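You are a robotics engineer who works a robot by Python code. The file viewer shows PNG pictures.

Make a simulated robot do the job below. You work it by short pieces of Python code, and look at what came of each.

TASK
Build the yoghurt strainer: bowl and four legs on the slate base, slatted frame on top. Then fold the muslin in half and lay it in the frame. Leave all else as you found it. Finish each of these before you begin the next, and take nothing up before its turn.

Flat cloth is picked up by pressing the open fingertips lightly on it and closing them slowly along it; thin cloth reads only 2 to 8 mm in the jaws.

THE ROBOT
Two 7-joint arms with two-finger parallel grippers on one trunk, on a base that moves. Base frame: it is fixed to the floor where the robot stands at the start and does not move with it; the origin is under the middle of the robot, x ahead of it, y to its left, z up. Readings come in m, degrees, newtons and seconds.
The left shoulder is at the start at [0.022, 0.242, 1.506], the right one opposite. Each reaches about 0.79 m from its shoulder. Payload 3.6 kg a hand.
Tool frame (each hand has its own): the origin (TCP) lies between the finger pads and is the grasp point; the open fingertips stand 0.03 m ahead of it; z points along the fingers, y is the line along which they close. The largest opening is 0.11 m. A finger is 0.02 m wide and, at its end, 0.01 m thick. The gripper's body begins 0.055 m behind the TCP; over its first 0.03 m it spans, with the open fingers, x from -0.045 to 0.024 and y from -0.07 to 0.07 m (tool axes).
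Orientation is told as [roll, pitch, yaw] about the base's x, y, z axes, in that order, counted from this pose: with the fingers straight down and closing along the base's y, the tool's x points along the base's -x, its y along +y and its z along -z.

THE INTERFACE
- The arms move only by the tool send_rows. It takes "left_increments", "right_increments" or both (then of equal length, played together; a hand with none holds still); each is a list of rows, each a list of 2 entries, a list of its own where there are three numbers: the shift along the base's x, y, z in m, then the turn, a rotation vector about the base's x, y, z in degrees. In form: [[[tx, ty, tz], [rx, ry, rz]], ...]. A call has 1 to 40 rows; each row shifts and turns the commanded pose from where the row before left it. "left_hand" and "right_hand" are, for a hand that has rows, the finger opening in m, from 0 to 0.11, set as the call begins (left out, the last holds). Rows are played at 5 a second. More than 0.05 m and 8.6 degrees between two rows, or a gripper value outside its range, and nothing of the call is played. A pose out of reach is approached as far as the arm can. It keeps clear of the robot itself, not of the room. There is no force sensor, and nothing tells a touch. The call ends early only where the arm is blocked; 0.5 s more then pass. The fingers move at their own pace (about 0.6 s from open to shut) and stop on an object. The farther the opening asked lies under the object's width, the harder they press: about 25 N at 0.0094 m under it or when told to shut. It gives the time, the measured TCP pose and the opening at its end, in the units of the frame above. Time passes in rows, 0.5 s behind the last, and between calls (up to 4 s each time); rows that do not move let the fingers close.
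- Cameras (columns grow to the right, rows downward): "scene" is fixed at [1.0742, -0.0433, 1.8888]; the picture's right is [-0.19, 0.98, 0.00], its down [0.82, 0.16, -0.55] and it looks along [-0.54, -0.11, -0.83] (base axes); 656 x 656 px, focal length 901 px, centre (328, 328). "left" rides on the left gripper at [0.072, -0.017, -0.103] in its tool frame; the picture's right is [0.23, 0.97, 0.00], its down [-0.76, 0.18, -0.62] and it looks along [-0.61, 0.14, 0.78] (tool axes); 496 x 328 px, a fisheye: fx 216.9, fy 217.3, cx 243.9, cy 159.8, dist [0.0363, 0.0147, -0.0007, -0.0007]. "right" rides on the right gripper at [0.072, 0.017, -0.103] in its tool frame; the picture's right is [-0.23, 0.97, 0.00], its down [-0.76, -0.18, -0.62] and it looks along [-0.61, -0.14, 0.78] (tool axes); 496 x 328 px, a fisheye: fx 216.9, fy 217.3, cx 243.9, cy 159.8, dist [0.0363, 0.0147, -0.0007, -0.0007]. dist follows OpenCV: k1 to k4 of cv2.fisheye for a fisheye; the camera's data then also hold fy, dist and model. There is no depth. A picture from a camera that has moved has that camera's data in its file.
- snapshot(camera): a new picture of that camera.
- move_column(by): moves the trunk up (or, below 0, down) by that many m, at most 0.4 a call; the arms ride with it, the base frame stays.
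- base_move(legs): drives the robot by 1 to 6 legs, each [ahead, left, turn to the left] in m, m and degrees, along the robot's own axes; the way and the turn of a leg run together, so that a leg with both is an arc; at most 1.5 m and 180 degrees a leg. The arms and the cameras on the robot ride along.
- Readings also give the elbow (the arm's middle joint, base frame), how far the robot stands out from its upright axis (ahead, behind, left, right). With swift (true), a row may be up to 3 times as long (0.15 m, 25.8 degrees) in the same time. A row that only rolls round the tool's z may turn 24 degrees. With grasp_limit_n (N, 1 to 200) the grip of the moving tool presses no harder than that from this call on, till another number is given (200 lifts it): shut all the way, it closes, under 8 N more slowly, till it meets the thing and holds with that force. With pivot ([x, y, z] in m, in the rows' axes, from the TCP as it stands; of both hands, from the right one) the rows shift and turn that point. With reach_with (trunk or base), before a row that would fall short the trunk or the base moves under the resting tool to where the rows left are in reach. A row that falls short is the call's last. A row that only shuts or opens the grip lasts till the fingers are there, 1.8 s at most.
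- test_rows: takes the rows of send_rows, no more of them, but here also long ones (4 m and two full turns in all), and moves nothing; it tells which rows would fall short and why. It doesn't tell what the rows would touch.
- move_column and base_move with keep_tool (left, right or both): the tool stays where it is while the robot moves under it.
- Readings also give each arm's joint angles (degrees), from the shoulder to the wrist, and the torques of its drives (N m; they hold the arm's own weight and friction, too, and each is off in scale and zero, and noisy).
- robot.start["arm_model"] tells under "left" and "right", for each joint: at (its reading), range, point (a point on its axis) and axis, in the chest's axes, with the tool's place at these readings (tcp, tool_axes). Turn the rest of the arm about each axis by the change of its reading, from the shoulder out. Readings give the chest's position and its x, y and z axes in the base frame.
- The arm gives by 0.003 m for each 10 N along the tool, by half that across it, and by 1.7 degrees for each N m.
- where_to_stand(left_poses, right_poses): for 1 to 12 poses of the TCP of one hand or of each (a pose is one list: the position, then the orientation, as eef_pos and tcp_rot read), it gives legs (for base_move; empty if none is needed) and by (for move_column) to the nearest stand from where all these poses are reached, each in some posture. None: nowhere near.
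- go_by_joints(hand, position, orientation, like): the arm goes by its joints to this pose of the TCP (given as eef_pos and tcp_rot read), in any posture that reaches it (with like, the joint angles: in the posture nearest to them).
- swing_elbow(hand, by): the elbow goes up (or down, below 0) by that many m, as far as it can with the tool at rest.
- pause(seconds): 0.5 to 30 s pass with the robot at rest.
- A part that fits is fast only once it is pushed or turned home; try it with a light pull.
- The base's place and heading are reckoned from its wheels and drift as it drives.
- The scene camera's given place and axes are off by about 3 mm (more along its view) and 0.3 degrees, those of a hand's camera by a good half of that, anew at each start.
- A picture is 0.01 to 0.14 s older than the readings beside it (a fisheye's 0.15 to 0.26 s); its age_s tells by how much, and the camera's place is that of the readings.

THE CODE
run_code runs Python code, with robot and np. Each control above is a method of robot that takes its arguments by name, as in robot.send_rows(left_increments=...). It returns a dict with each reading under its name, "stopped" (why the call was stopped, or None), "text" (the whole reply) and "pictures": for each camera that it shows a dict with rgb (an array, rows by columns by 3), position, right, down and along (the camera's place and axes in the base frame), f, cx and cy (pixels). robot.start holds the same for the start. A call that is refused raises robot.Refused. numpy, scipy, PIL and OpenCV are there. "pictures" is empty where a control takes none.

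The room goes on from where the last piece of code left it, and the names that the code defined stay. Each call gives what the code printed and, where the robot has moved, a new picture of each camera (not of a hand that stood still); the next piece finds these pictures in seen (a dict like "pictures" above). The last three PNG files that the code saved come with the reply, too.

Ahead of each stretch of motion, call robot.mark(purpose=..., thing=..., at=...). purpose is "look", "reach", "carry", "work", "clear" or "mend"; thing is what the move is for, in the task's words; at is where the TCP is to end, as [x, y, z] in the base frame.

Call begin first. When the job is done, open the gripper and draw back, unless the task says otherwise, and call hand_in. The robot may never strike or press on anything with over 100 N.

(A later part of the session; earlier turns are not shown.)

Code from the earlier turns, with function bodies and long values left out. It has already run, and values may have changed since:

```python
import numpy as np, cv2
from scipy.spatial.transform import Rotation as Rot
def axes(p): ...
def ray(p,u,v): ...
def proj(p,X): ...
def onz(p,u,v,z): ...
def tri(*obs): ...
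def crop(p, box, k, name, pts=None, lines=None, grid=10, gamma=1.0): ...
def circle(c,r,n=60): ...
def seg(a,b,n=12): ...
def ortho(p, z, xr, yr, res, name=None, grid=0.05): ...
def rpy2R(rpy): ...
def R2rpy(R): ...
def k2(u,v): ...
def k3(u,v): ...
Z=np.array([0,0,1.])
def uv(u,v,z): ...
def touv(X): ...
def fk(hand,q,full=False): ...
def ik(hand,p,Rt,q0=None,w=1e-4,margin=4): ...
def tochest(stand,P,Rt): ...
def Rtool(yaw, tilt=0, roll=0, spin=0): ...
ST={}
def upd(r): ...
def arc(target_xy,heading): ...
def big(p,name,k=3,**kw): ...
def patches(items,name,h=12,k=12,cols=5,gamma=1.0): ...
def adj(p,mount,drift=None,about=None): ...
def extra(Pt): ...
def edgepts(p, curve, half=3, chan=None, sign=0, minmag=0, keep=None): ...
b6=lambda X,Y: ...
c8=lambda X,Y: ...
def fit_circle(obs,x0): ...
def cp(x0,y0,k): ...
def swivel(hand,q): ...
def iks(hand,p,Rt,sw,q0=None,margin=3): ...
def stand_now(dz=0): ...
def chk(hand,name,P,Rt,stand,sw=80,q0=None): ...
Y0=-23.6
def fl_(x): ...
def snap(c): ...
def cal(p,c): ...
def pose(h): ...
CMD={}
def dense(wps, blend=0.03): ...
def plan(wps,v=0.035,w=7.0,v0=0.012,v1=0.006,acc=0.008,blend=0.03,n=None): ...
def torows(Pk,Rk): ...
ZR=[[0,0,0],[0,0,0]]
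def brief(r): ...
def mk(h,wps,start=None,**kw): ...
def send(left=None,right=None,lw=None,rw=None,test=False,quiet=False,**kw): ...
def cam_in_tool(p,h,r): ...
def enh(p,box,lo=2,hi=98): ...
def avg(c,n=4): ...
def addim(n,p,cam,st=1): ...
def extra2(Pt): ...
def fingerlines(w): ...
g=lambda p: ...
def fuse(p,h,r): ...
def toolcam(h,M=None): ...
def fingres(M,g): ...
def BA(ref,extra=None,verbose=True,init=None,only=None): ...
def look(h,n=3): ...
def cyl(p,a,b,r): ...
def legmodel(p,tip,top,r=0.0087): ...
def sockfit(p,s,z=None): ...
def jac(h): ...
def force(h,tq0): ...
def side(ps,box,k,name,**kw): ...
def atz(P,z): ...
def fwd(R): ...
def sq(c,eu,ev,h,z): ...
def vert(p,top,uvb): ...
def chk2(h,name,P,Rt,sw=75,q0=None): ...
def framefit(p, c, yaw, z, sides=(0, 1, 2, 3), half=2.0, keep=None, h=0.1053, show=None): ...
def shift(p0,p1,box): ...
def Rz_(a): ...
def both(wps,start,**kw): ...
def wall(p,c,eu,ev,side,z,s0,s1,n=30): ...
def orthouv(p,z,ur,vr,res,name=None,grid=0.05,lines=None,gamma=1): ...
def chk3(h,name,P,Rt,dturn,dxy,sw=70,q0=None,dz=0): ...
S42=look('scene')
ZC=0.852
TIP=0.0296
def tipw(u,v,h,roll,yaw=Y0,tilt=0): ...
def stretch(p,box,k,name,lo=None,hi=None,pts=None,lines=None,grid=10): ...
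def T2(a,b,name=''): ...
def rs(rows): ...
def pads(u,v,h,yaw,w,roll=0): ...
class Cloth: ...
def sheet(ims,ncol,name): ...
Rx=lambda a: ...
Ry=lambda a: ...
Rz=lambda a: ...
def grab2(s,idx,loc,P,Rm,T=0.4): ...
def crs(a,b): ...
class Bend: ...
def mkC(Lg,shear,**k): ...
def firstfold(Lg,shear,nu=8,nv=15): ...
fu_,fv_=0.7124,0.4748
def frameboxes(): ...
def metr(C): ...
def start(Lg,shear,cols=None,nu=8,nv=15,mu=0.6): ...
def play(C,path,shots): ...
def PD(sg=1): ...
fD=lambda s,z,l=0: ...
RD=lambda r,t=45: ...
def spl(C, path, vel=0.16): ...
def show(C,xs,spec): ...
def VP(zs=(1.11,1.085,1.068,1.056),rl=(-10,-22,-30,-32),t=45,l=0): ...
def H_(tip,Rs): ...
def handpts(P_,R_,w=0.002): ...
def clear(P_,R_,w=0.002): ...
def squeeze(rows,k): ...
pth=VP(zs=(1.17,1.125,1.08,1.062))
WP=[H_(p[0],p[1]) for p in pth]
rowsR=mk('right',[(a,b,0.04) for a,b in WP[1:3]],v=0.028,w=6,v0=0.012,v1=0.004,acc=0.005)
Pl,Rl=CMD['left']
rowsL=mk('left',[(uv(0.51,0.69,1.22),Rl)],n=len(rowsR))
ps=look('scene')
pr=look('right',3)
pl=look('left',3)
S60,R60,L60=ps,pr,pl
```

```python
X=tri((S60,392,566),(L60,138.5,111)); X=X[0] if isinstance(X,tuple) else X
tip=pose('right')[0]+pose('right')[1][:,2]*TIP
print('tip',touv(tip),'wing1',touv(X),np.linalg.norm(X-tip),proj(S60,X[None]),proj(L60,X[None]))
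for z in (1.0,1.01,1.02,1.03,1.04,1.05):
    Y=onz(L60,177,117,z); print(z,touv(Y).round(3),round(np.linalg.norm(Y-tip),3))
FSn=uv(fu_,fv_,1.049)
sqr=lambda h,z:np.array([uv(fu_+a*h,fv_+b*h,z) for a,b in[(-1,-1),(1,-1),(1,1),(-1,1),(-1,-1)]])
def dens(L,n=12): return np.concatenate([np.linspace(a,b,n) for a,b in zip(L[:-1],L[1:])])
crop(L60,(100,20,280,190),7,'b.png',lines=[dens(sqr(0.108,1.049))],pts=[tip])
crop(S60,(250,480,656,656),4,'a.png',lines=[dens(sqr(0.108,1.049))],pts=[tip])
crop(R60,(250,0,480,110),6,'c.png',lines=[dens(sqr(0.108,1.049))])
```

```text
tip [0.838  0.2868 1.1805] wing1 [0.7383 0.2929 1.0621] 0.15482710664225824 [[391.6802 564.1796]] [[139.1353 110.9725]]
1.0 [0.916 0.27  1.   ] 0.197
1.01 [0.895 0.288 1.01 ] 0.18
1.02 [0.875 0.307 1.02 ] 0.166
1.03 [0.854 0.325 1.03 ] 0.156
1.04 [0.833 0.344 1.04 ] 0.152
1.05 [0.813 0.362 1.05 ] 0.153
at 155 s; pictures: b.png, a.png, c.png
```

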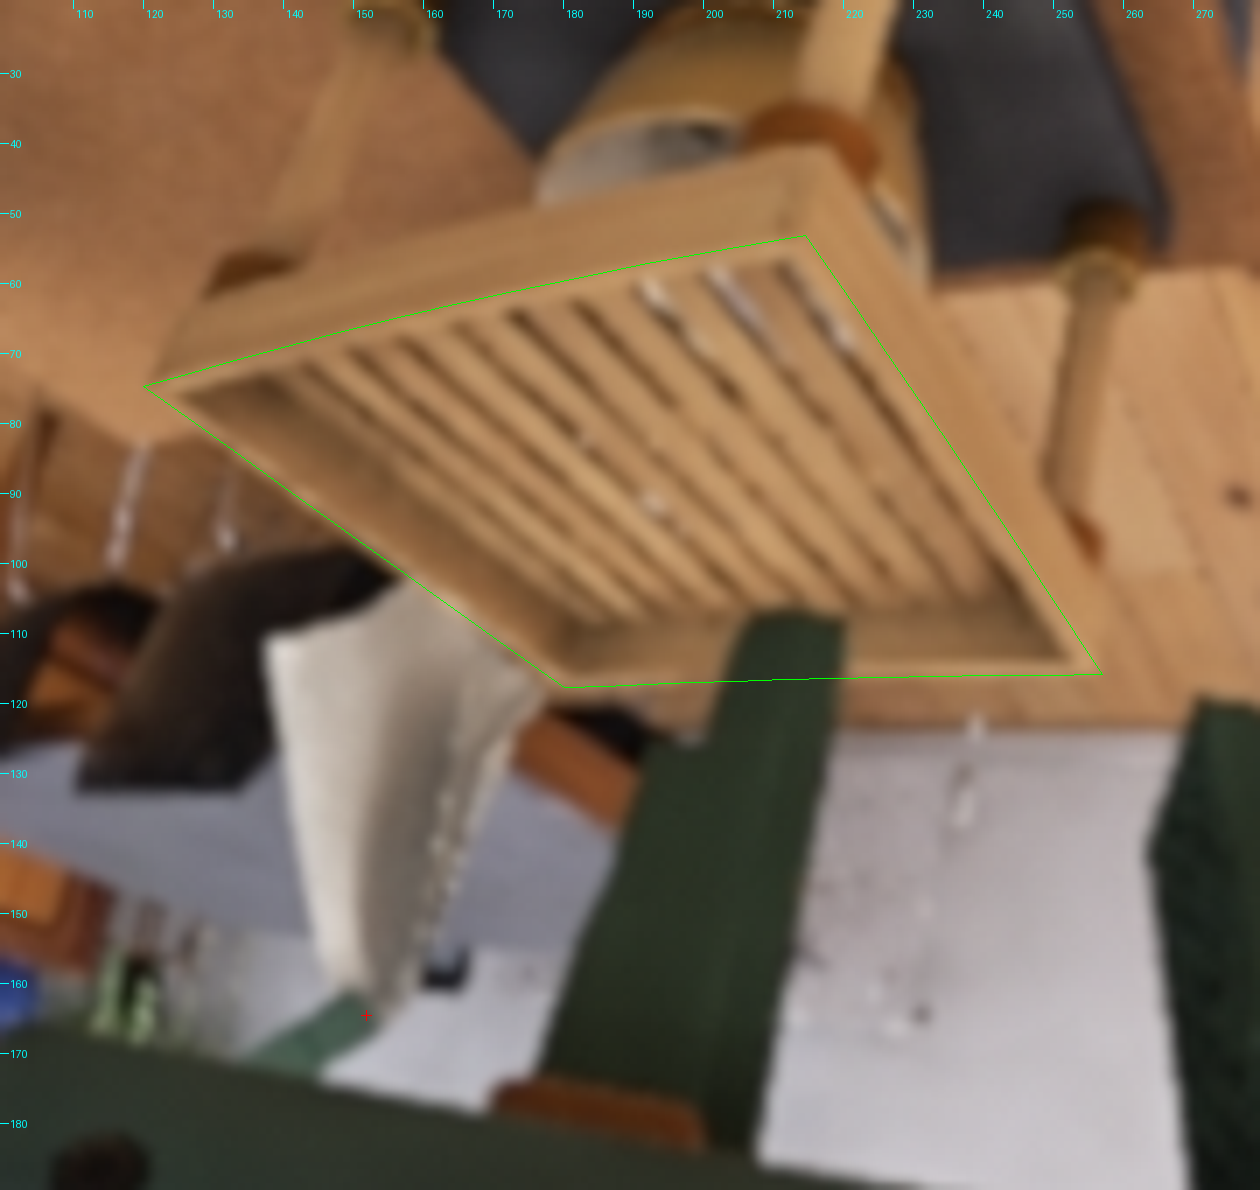

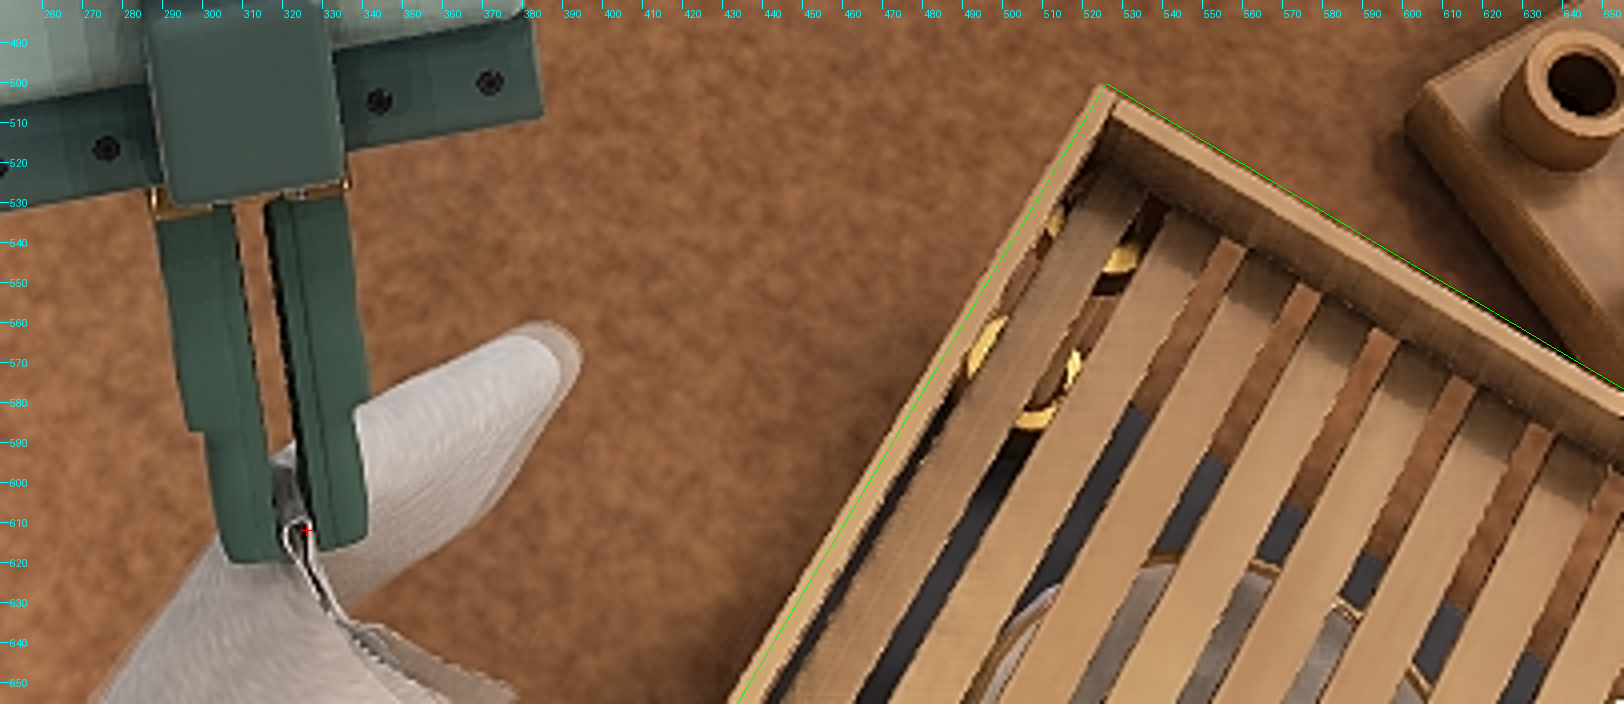

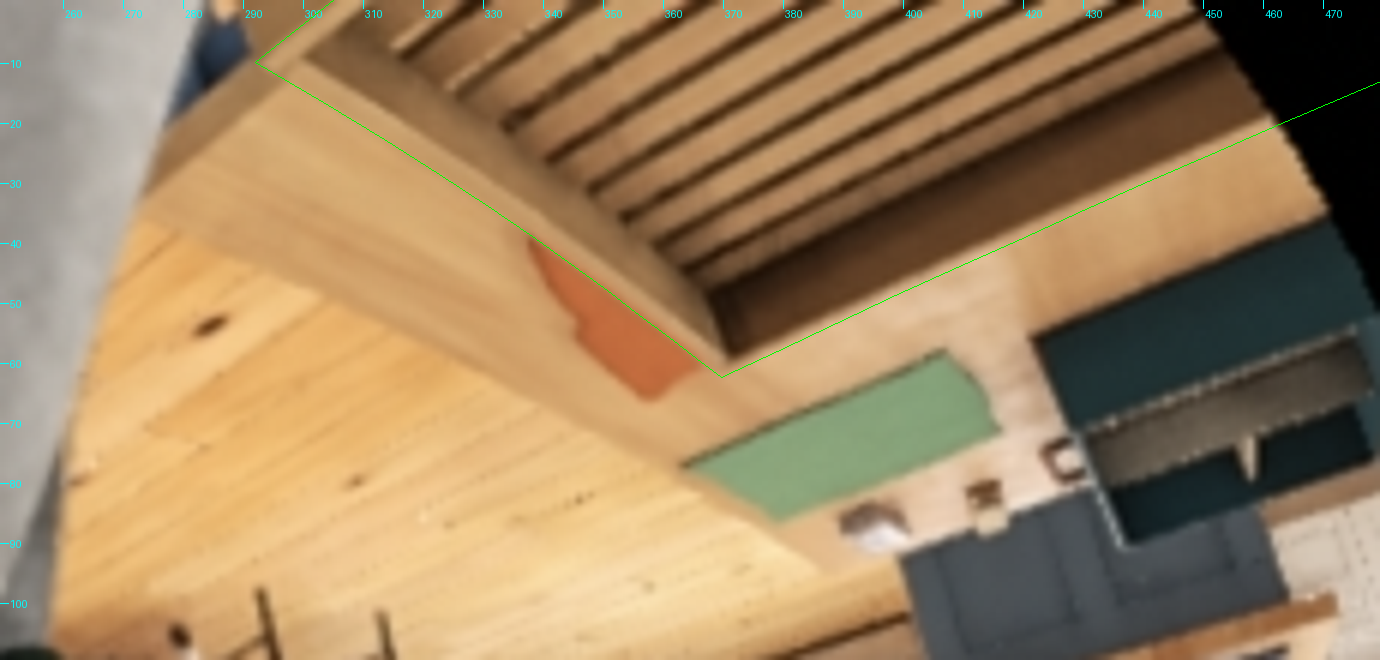

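```python
P3=[([0.846,0.335,1.155],RD(-5),0.5),(fD(-0.12,1.125,0.003),RD(-12),0.4),(fD(-0.03,1.098,0.003),RD(-21),0.7),(fD(0.055,1.075,0.003),RD(-28),0.7),(fD(0.102,1.061,0.003),RD(-30),0.6)]
ims=[]
for Lg,sh,nu,nv,mu in [(0.018,0.02,8,15,0.6),(0.022,0.05,8,15,0.9),(0.018,0.05,10,19,0.6)]:
    C=start(Lg,sh,cols=(nu-2,nu-1),nu=nu,nv=nv,mu=mu); spl(C,pth[:3]); C.run(0.8); x=C.x.reshape(nu,nv,3); print((x[0,nv//2]-C.P).round(3),(x[-1,0]-C.P).round(3))
    xs=spl(C,P3); ims+=show(C,xs,[(0,'top'),(1,'top'),(2,'top'),(3,'top')]); print(Lg,sh,metr(C))
sheet(ims,6,'a.png')
W3=[H_(p[0],p[1]) for p in P3]
rowsR=mk('right',[(a,b,0.03) for a,b in W3],v=0.024,w=5,v0=0.006,v1=0.004,acc=0.004)
Pq,Rq=CMD['right']; cl=[]
for a,b in rowsR:
    Pq=Pq+np.array(a); Rq=Rot.from_rotvec(b,degrees=True).as_matrix()@Rq; cl.append(float(clear(Pq,Rq,0.006)))
print(len(rowsR),cl,clear(*W3[-1],w=0.02))
send(right=rowsR,test=True)
```

```text
[-0.094 -0.058 -0.113] [-0.011  0.07  -0.125]
0.018 0.02 mis 0.005/0.008 foldlen 0.172 edges 0.172 0.172 h 0.007 u -0.097 0.080 v -0.083 0.097
[-0.088 -0.074 -0.11 ] [ 0.019  0.087 -0.117]
0.022 0.05 mis 0.005/0.009 foldlen 0.172 edges 0.172 0.172 h 0.009 u -0.096 0.078 v -0.082 0.097
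[-0.09  -0.057 -0.121] [-0.016  0.068 -0.132]
0.018 0.05 mis 0.007/0.010 foldlen 0.172 edges 0.172 0.172 h 0.009 u -0.091 0.084 v -0.086 0.096
20 [0.138, 0.1287, 0.1169, 0.1031, 0.0896, 0.0797, 0.0719, 0.0683, 0.0671, 0.0623, 0.0531, 0.0456, 0.0431, 0.0452, 0.0405, 0.0348, 0.0239, 0.0168, 0.0136, 0.0113] 0.0059
every row is in reach
at 155 s; pictures: scene, a.png
```

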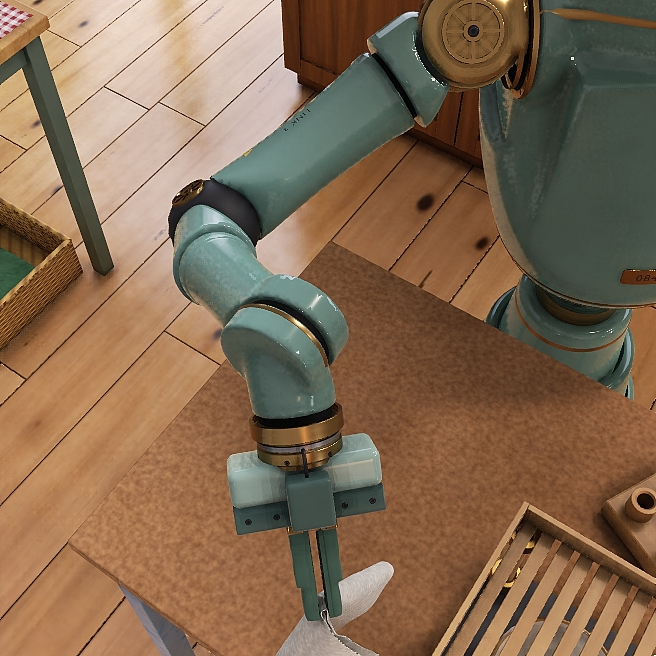

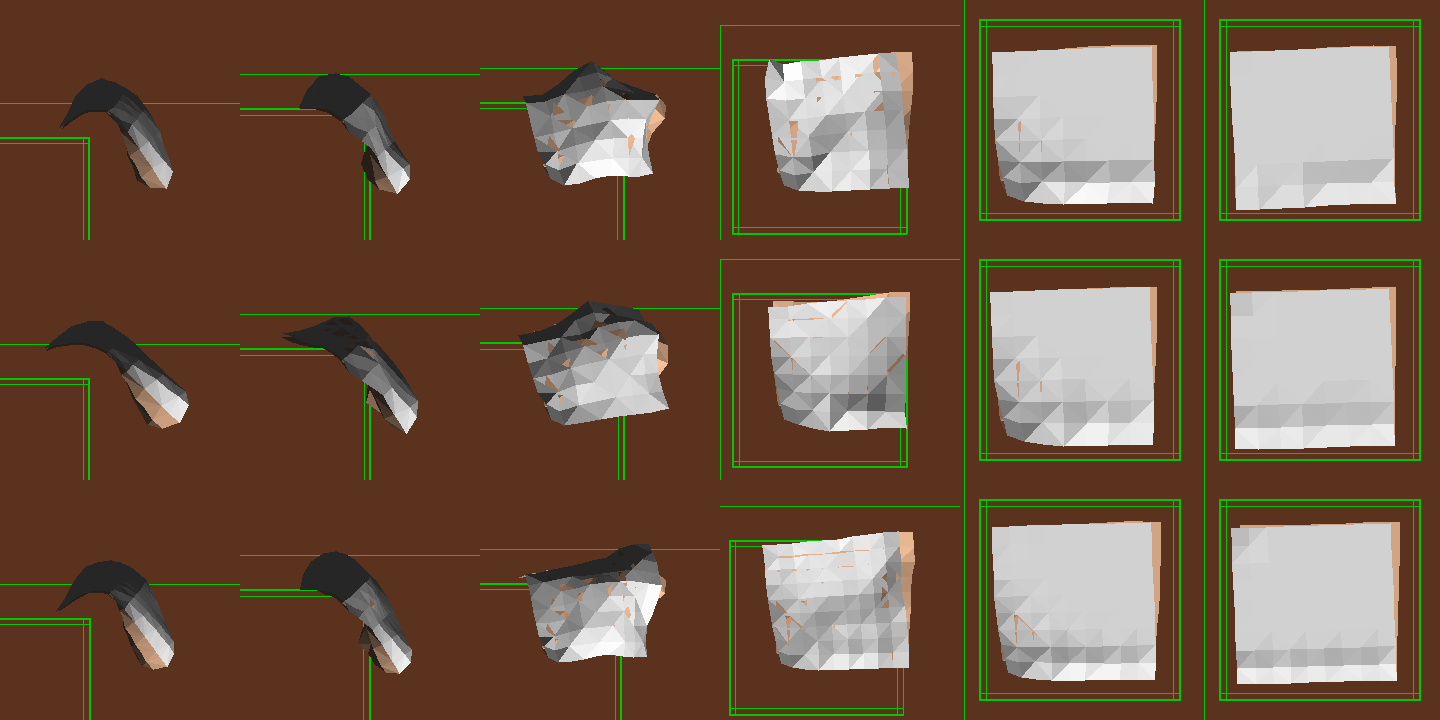

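```python
rowsR=mk('right',[(a,b,0.03) for a,b in W3[:4]],v=0.022,w=5,v0=0.006,v1=0.008,acc=0.004)
print(len(rowsR))
robot.mark(purpose='carry',thing='muslin',at=list(W3[-1][0]))
r=send(right=rowsR,grasp_limit_n=12)
ps=look('scene'); pr=look('right',3); pl=look('left',3); S61,R61,L61=ps,pr,pl
big(pr,'c.png')
crop(pl,(100,20,280,190),7,'b.png',lines=[dens(sqr(0.108,1.049))])
crop(ps,(380,440,656,656),5,'a.png',lines=[dens(sqr(0.108,1.049))])
```

```text
18
t 159.3 stopped: None
  ! right joints allow a turn about the tool's z of: [140.0, -280.0]
left uvz [0.5086 0.6889 1.2191] rot [-0.2, -39.9, -53.4] w 0.0336 dev mm [-1.4 -1.  -0.9] deg [-0.1 -0.2 -0. ] 
    q [83.0, 36.3, -60.2, 88.8, 118.6, -89.2, 8.5] tq [17.5, -0.74, 6.84, -0.58, 0.05, 0.7, -0.13] elbow [0.13 0.77 1.26] sw 67
right uvz [0.6545 0.5094 1.0937] rot [-37.1, -38.6, 46.5] w 0.0071 dev mm [0.6 1.5 0.2] deg [-0.1 -0.1 -0.1] 
    q [51.6, 15.0, -52.4, 102.2, 42.1, -123.7, 69.8] tq [14.0, -1.05, 4.74, 5.21, -0.48, -0.17, -0.02] elbow [0.54 0.2  1.1 ] sw 47
at 160 s; pictures: scene, right, c.png, b.png, a.png
```

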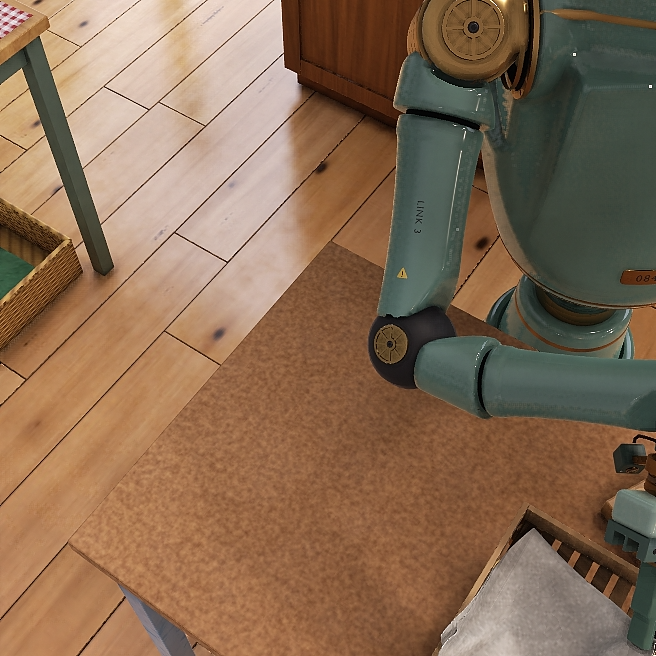

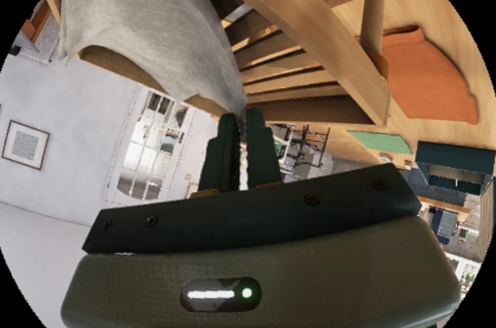

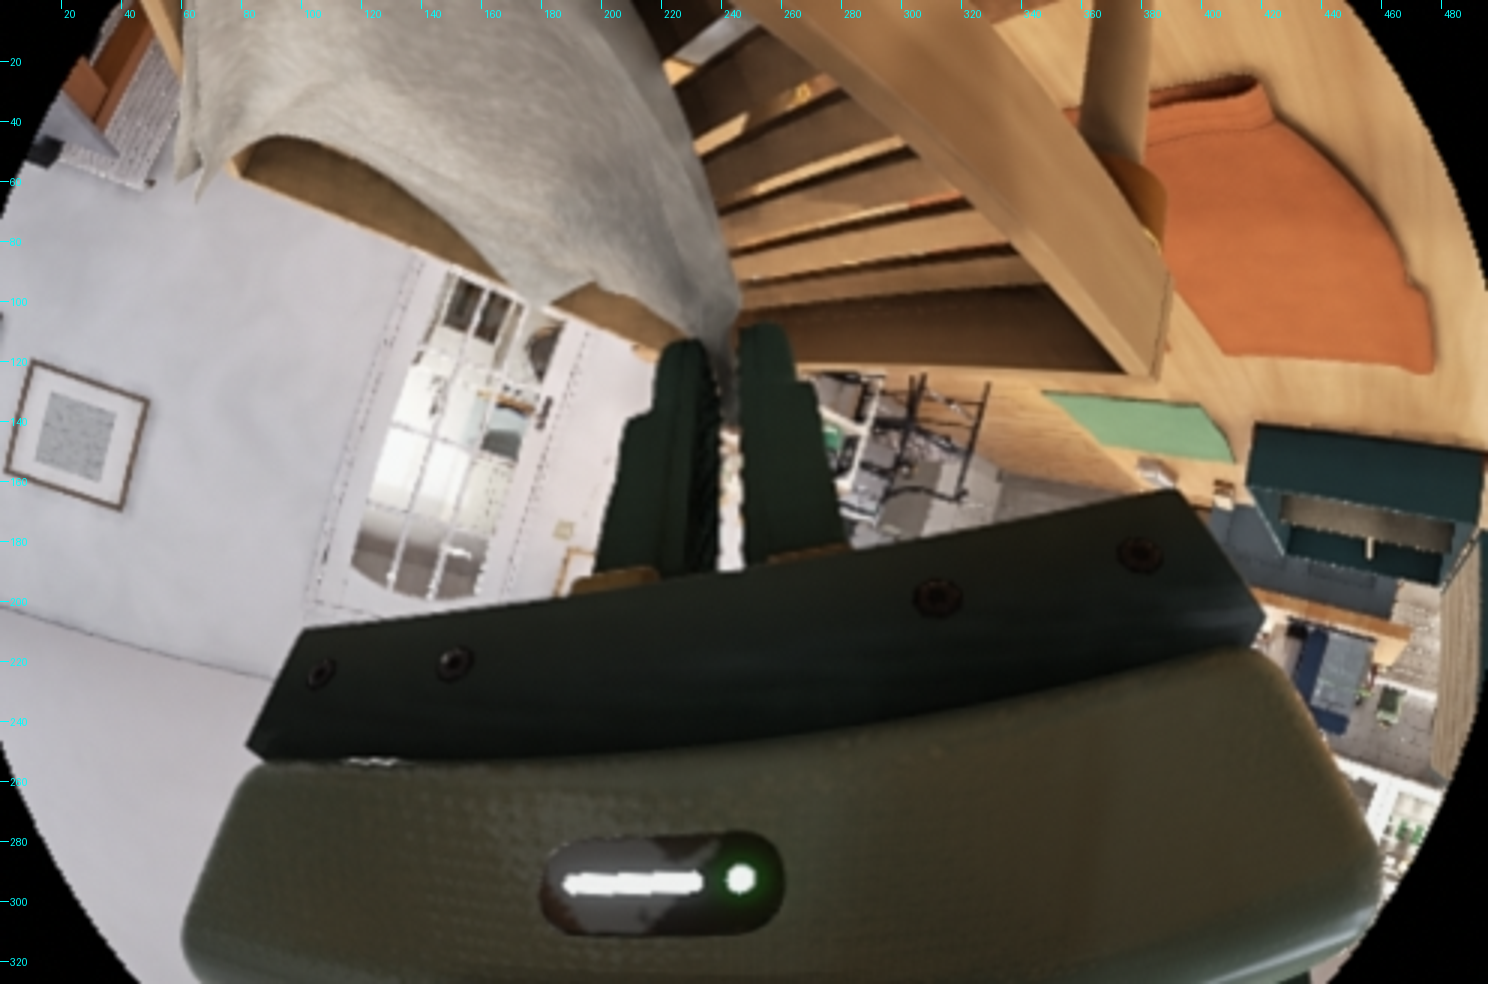

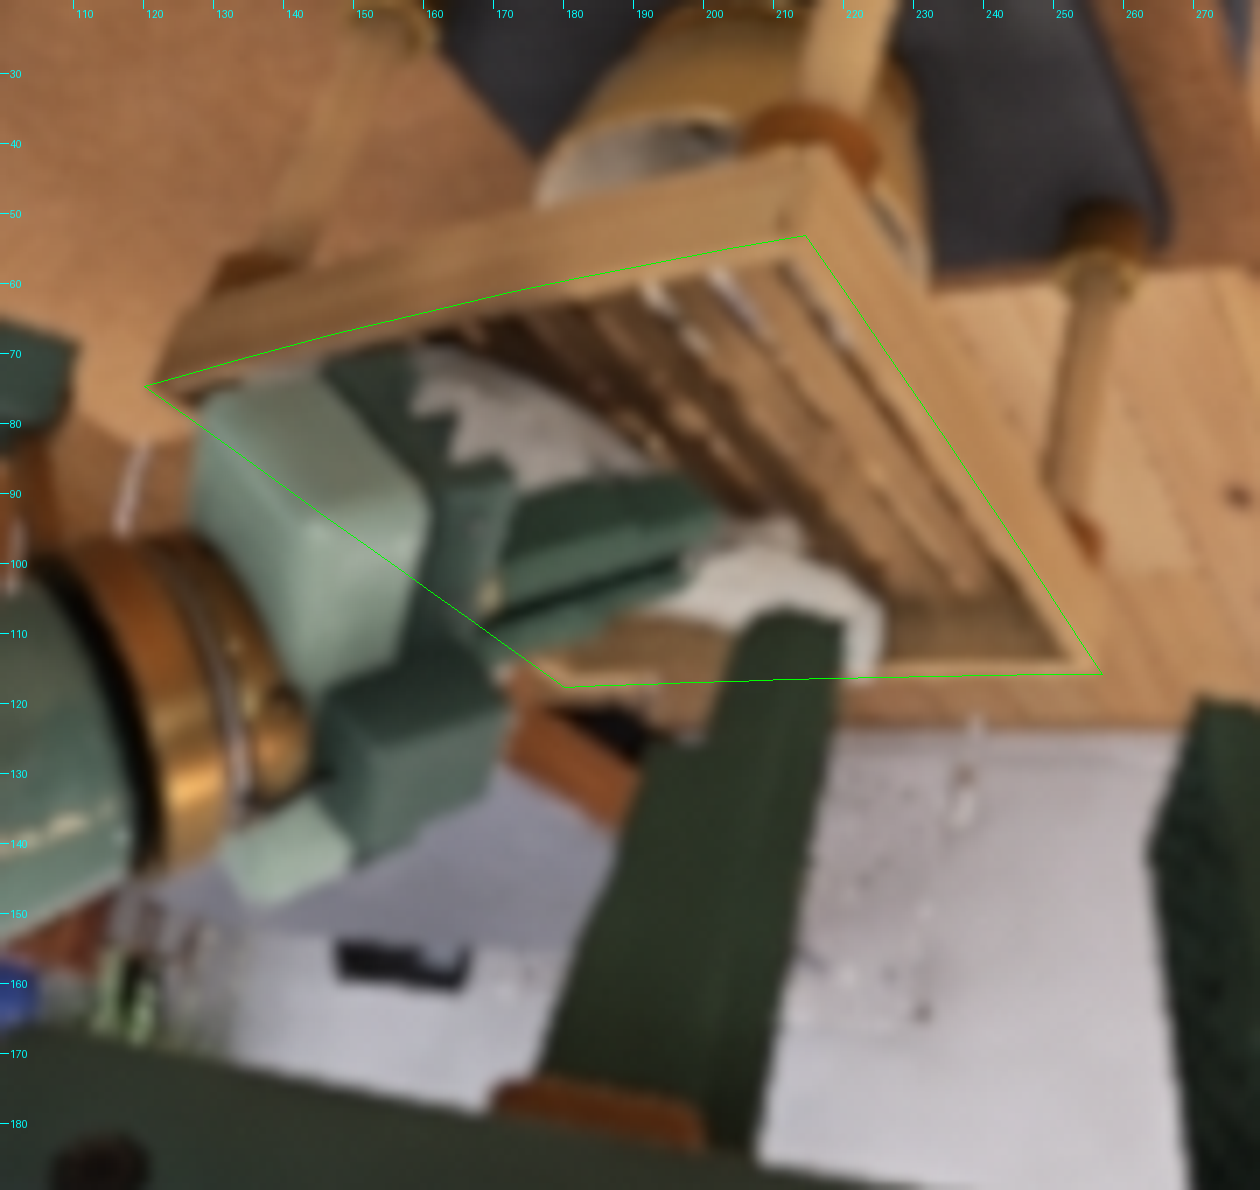

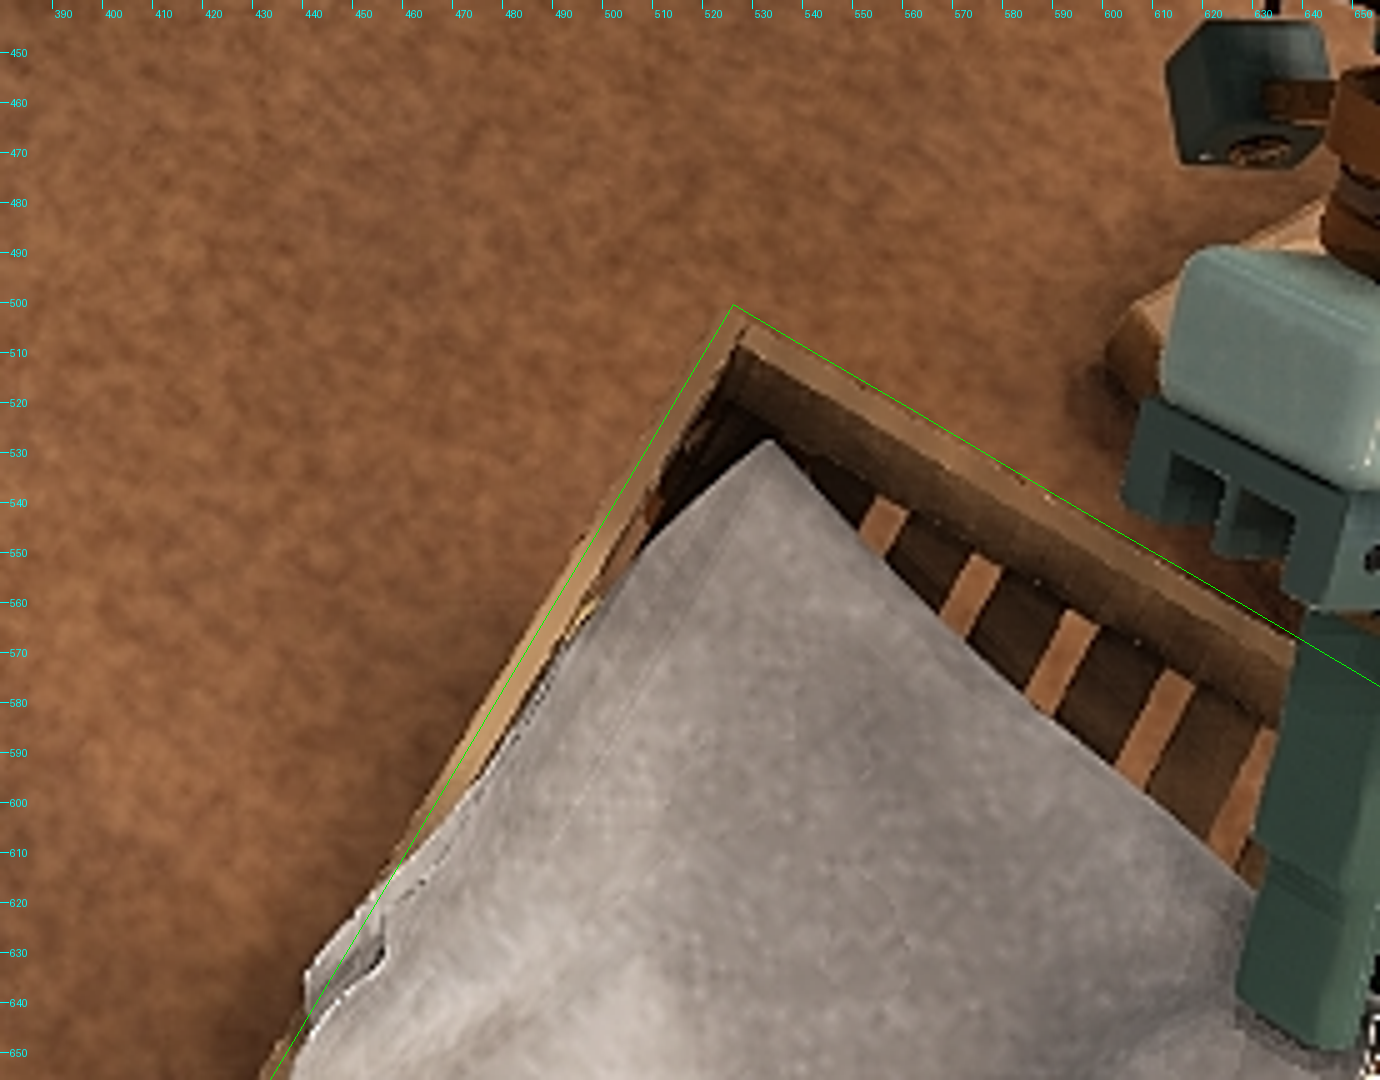

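```python
for nm,px,z in(('fold end',(533,527.5),1.034),('edge',(508,549),1.032),('edge2',(477,594),1.04),('tail',(441,635),1.052),('tail2',(456,630),1.055),('fold mid',(590,582),1.045)):
    print(nm,(touv(onz(S61,*px,z))-[fu_,fv_,0]).round(3))
for nm,a,b in(('wing2',(180,100),(222,117)),):
    X=tri((R61,*a),(L61,*b)); X=X[0] if isinstance(X,tuple) else X; print(nm,(touv(X)-[fu_,fv_,0]).round(3),proj(R61,X[None]),proj(L61,X[None]))
for a in((65,66),(58,60)):
    X=tri((R61,*a),(S61,441,635)); X=X[0] if isinstance(X,tuple) else X; print('tail',(touv(X)-[fu_,fv_,0]).round(3),proj(R61,X[None]),proj(S61,X[None]))
tip=pose('right')[0]+pose('right')[1][:,2]*TIP; print('tip',(touv(tip)-[fu_,fv_,0]).round(3))
orthouv(S61,1.032,(0.59,0.84),(0.35,0.60),0.00025,'a.png',grid=0.02,lines=[sqr(0.1025,1.03)])
stretch(R61,(40,0,260,130),7,'c.png',lo=20,hi=220,lines=[dens(sqr(0.108,1.049),30)])
print(shift(S42,S61,(505,495,560,520)))
```

```text
fold end [-0.093 -0.09   1.034]
edge [-0.061 -0.1    1.032]
edge2 [-0.002 -0.103  1.04 ]
tail [ 0.053 -0.112  1.052]
tail2 [ 0.043 -0.102  1.055]
fold mid [-0.07  -0.02   1.045]
wing2 [0.098 0.026 1.053] [[178.6464 101.5277]] [[222.3359 116.0068]]
tail [ 0.06  -0.107  1.07 ] [[60.667  64.7597]] [[444.3142 638.9656]]
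tail [ 0.058 -0.111  1.067] [[57.7158 59.9186]] [[441.2056 635.2631]]
tip [-0.036  0.042  1.075]
(array([-0.014 , -0.0279], dtype=float32), 0.796)
at 160 s; pictures: a.png, c.png
```

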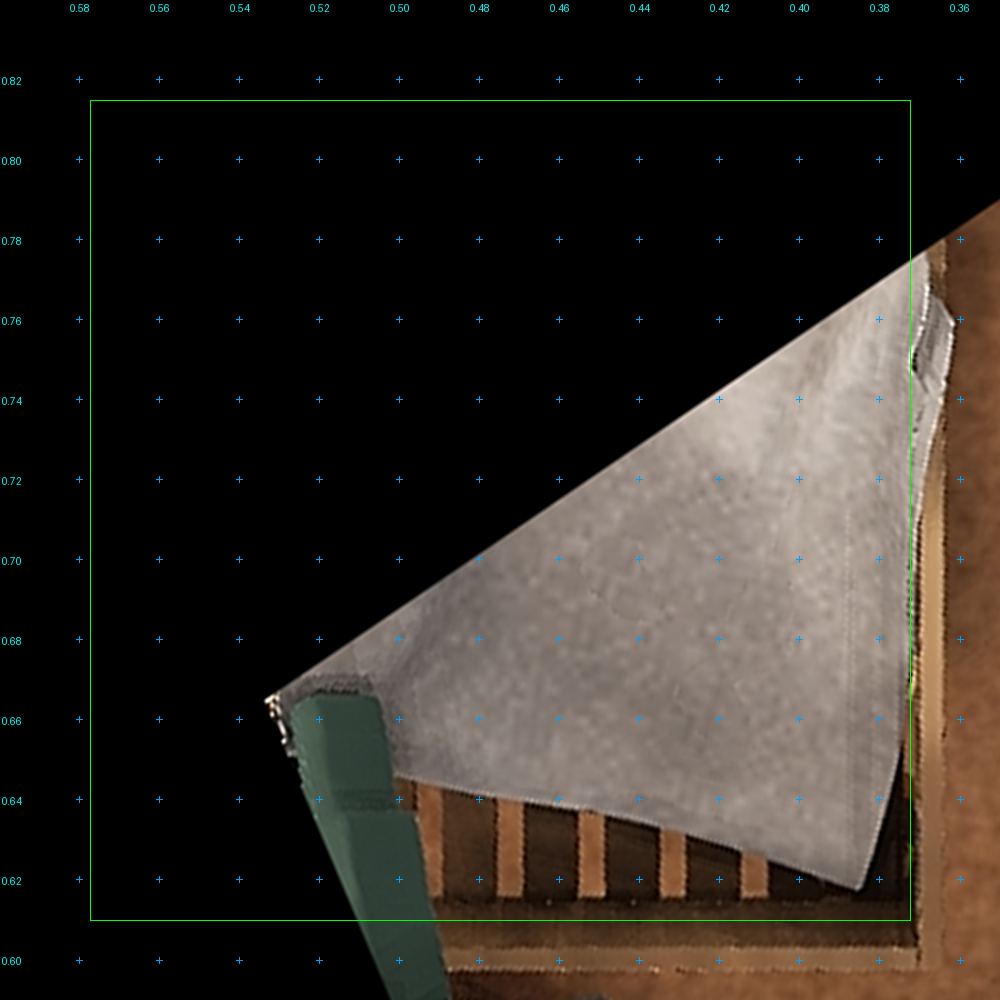

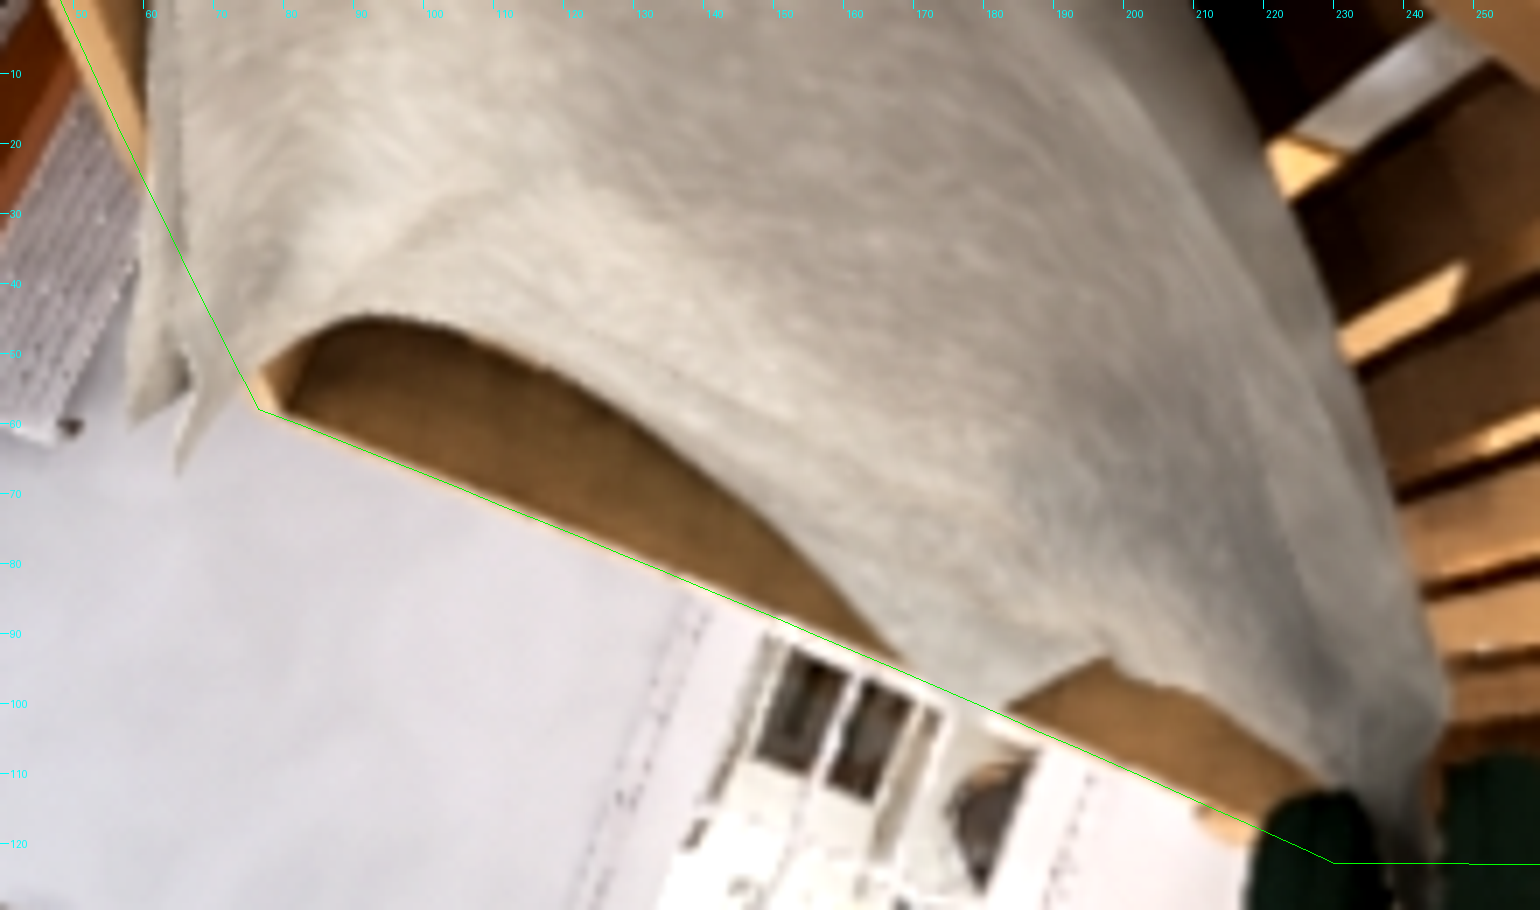

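```python
fp=lambda a,b,z:np.array([fu_+a,fv_+b,z])
P4=[(fp(-0.044,0.072,1.071),Rz(4)@RD(-29)),(fp(-0.058,0.082,1.066),Rz(8)@RD(-30)),(fp(-0.074,0.077,1.061),Rz(12)@RD(-30))]
W4=[H_(*p) for p in P4]
rowsR=mk('right',[(a,b,0.01) for a,b in W4],v=0.012,w=4,v0=0.006,v1=0.004,acc=0.004)
Pq,Rq=CMD['right']; cl=[]
for a,b in rowsR:
    Pq=Pq+np.array(a); Rq=Rot.from_rotvec(b,degrees=True).as_matrix()@Rq; cl.append(float(clear(Pq,Rq,0.007)))
print(len(rowsR),cl,clear(*W4[-1],w=0.02))
t=robot.test_rows(right_increments=rowsR)['text']; print(t)
if min(cl)>0.006 and 'every row is in reach' in t:
    robot.mark(purpose='carry',thing='muslin',at=list(W4[-1][0]))
    r=send(right=rowsR)
    ps=look('scene'); pr=look('right',3); pl=look('left',3); S62,R62,L62=ps,pr,pl
    stretch(pr,(40,0,400,150),4,'c.png',lo=10,hi=220)
    crop(pl,(100,20,280,190),7,'b.png',lines=[dens(sqr(0.108,1.049))])
    orthouv(ps,1.030,(0.59,0.84),(0.35,0.60),0.00025,'a.png',grid=0.02,lines=[sqr(0.1025,1.03)])
```

```text
7 [0.035, 0.0329, 0.0261, 0.019, 0.0146, 0.0131, 0.0088] 0.0036
every row is in reach
t 161.3 stopped: None
  ! right joints allow a turn about the tool's z of: [130.0, -280.0]
left uvz [0.5088 0.6886 1.2191] rot [-0.2, -39.9, -53.4] w 0.0336 dev mm [-1.2 -1.4 -0.9] deg [-0.1 -0.2 -0. ] 
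    q [83.0, 36.3, -60.2, 88.8, 118.6, -89.2, 8.5] tq [17.98, -0.72, 6.67, -0.54, 0.01, 0.65, -0.09] elbow [0.13 0.77 1.26] sw 67
right uvz [0.6184 0.5413 1.0793] rot [-39.3, -37.8, 59.8] w 0.007 dev mm [0.2 1.3 0.2] deg [ 0.  -0.1 -0.2] 
    q [52.6, 14.9, -58.8, 102.9, 39.5, -113.6, 61.9] tq [12.95, -2.09, 5.34, 5.42, -0.56, -0.12, 0.03] elbow [0.54 0.2  1.11] sw 51
at 161 s; pictures: scene, right, c.png, b.png, a.png
```

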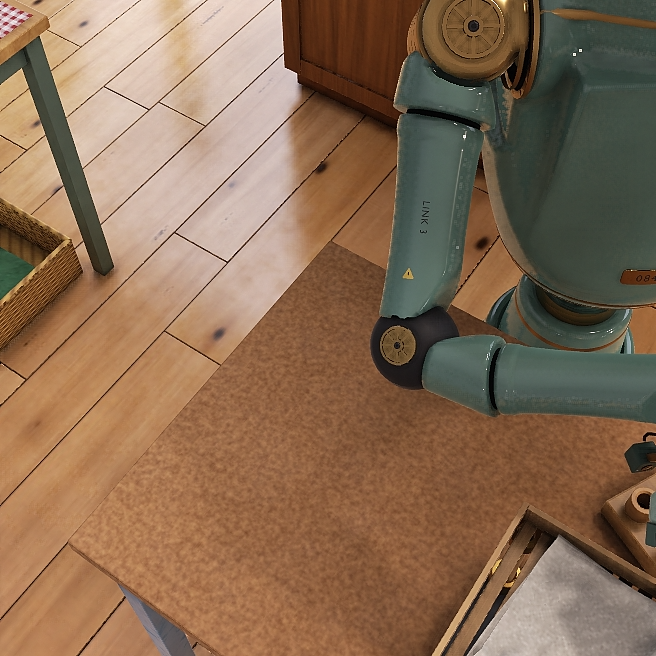

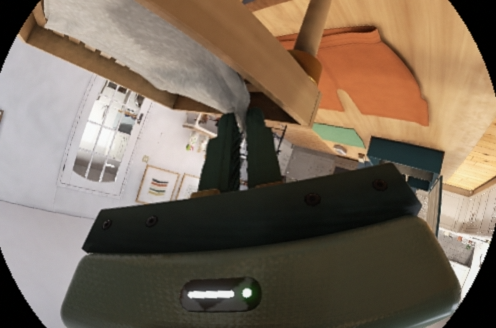

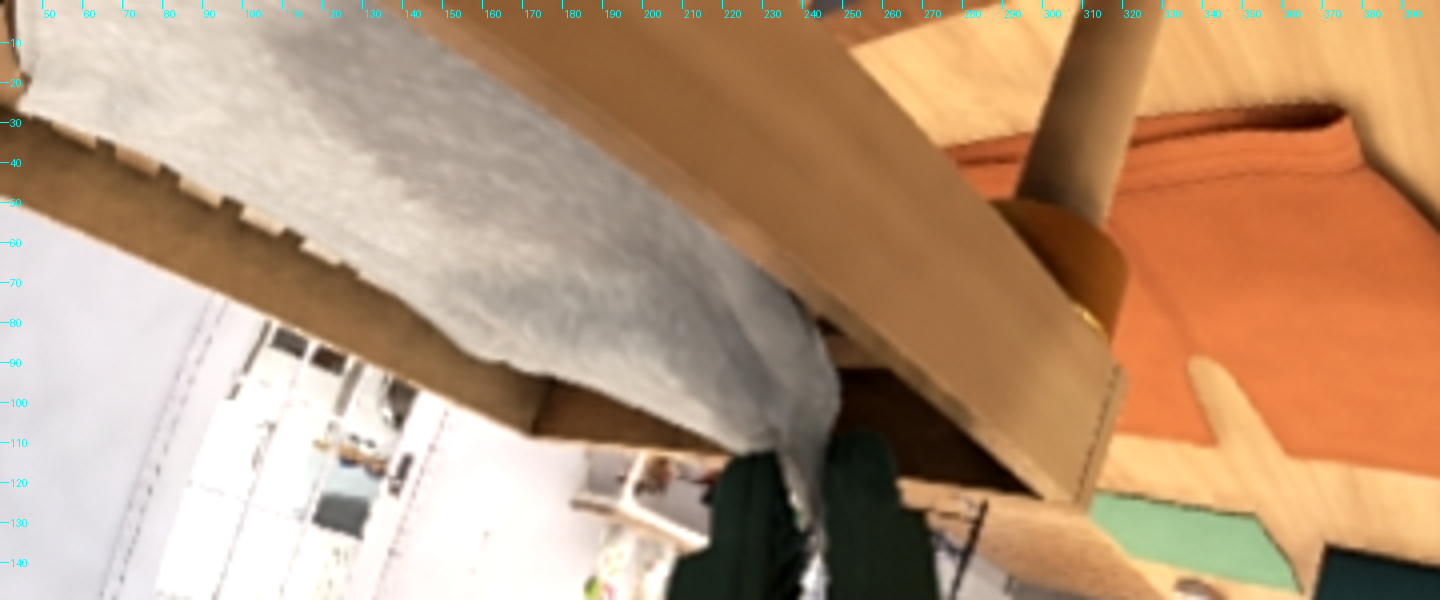

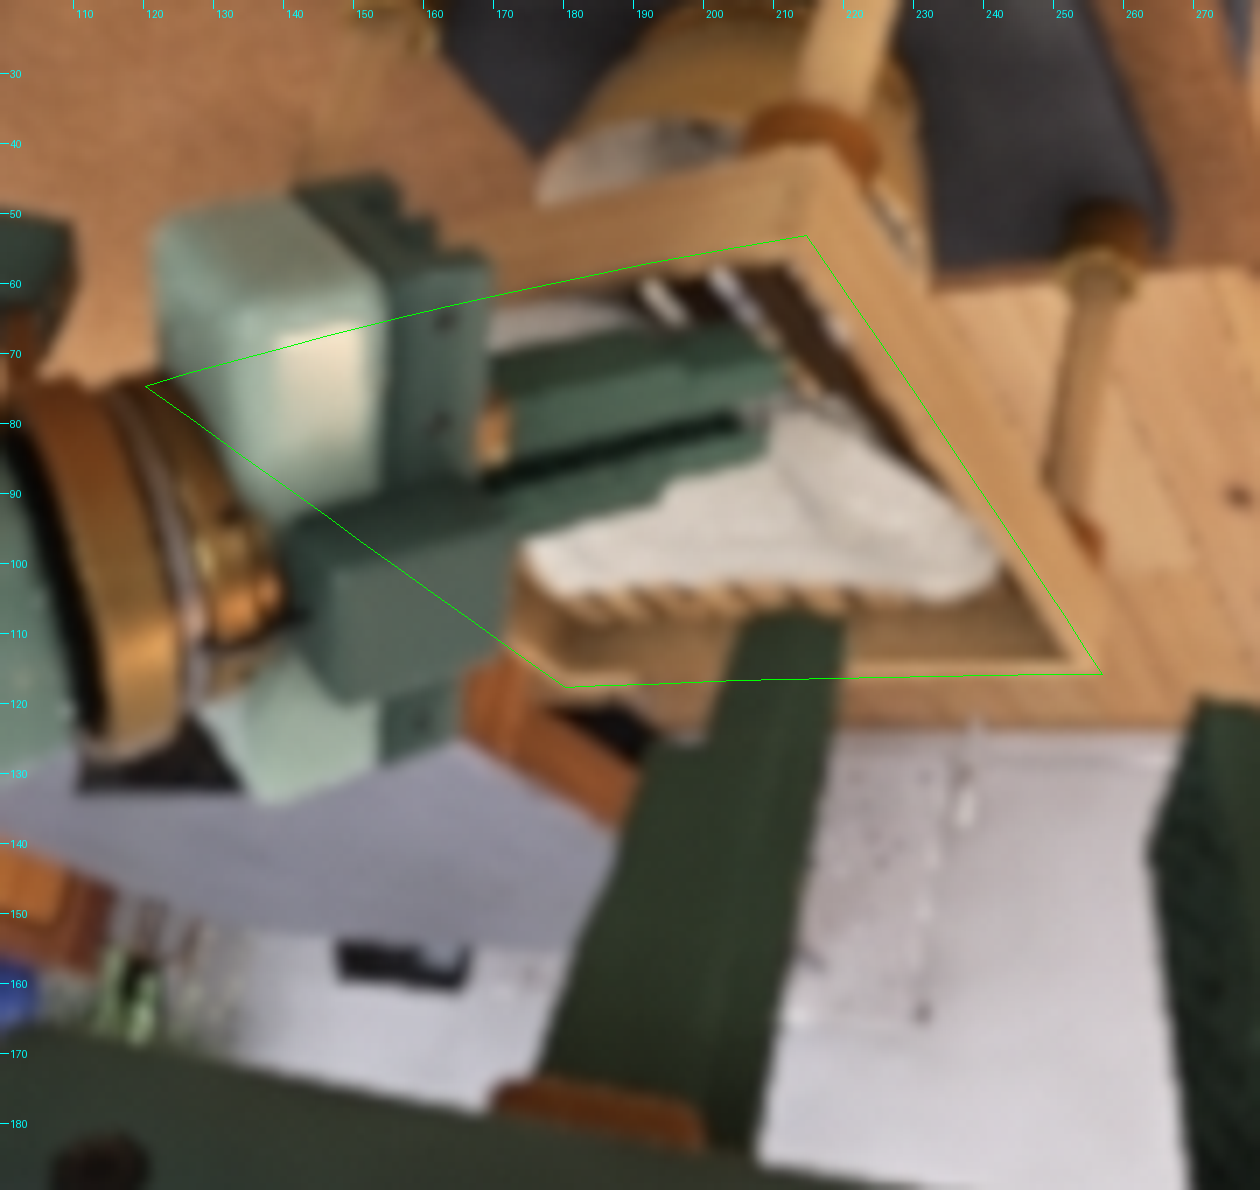

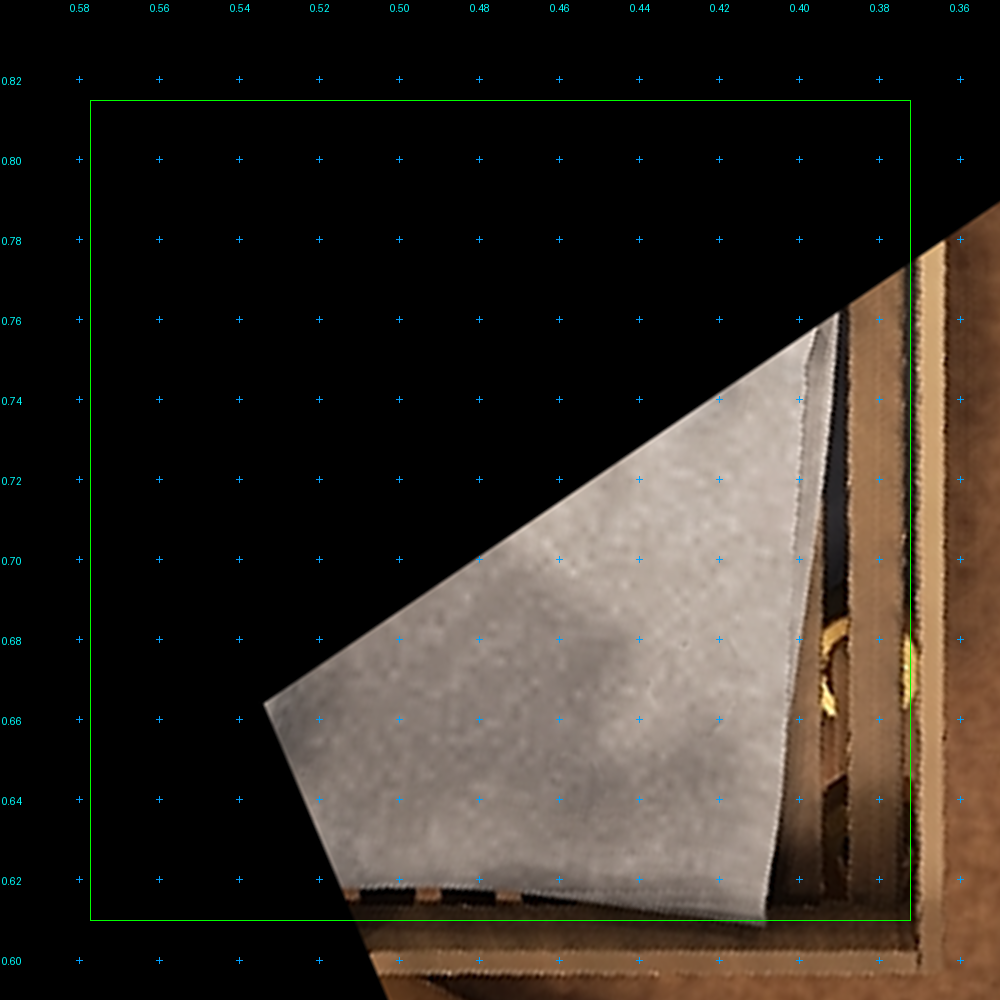

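```python
W5=H_(fp(-0.069,0.067,1.059),Rz(12)@RD(-31))
rowsA=mk('right',[W5],n=3)
print(clear(*W5,w=0.007),clear(*W5,w=0.018))
Pend=tipw(0.585,0.475,1.19-ZC,0,yaw=Y0+25,tilt=22)
rowsB=mk('right',[(W5[0]-W5[1][:,2]*0.04+Z*0.01,W5[1],0.02),Pend],start=W5,v=0.025,w=6,v0=0.006,v1=0.005)
Pq,Rq=W5; cl=[]
for a,b in rowsB:
    Pq=Pq+np.array(a); Rq=Rot.from_rotvec(b,degrees=True).as_matrix()@Rq; cl.append(float(clear(Pq,Rq,0.018)))
print(len(rowsB),cl)
t=robot.test_rows(right_increments=rowsA+rowsB)['text']; print(t)
chk2('right','end',*Pend)
```

```text
0.0092 0.0057
13 [0.0073, 0.0127, 0.0319, 0.0405, 0.0522, 0.0646, 0.0771, 0.0897, 0.1024, 0.1149, 0.1259, 0.1334, 0.1374]
every row is in reach
end        err  0.0 q [  90.   24.  -67.  106.  126. -144.  142.] sw 75 elbow [0.61 0.19 1.29] wrist [0.51 0.44 1.39] d 0.408
at 161 s; pictures: scene
```

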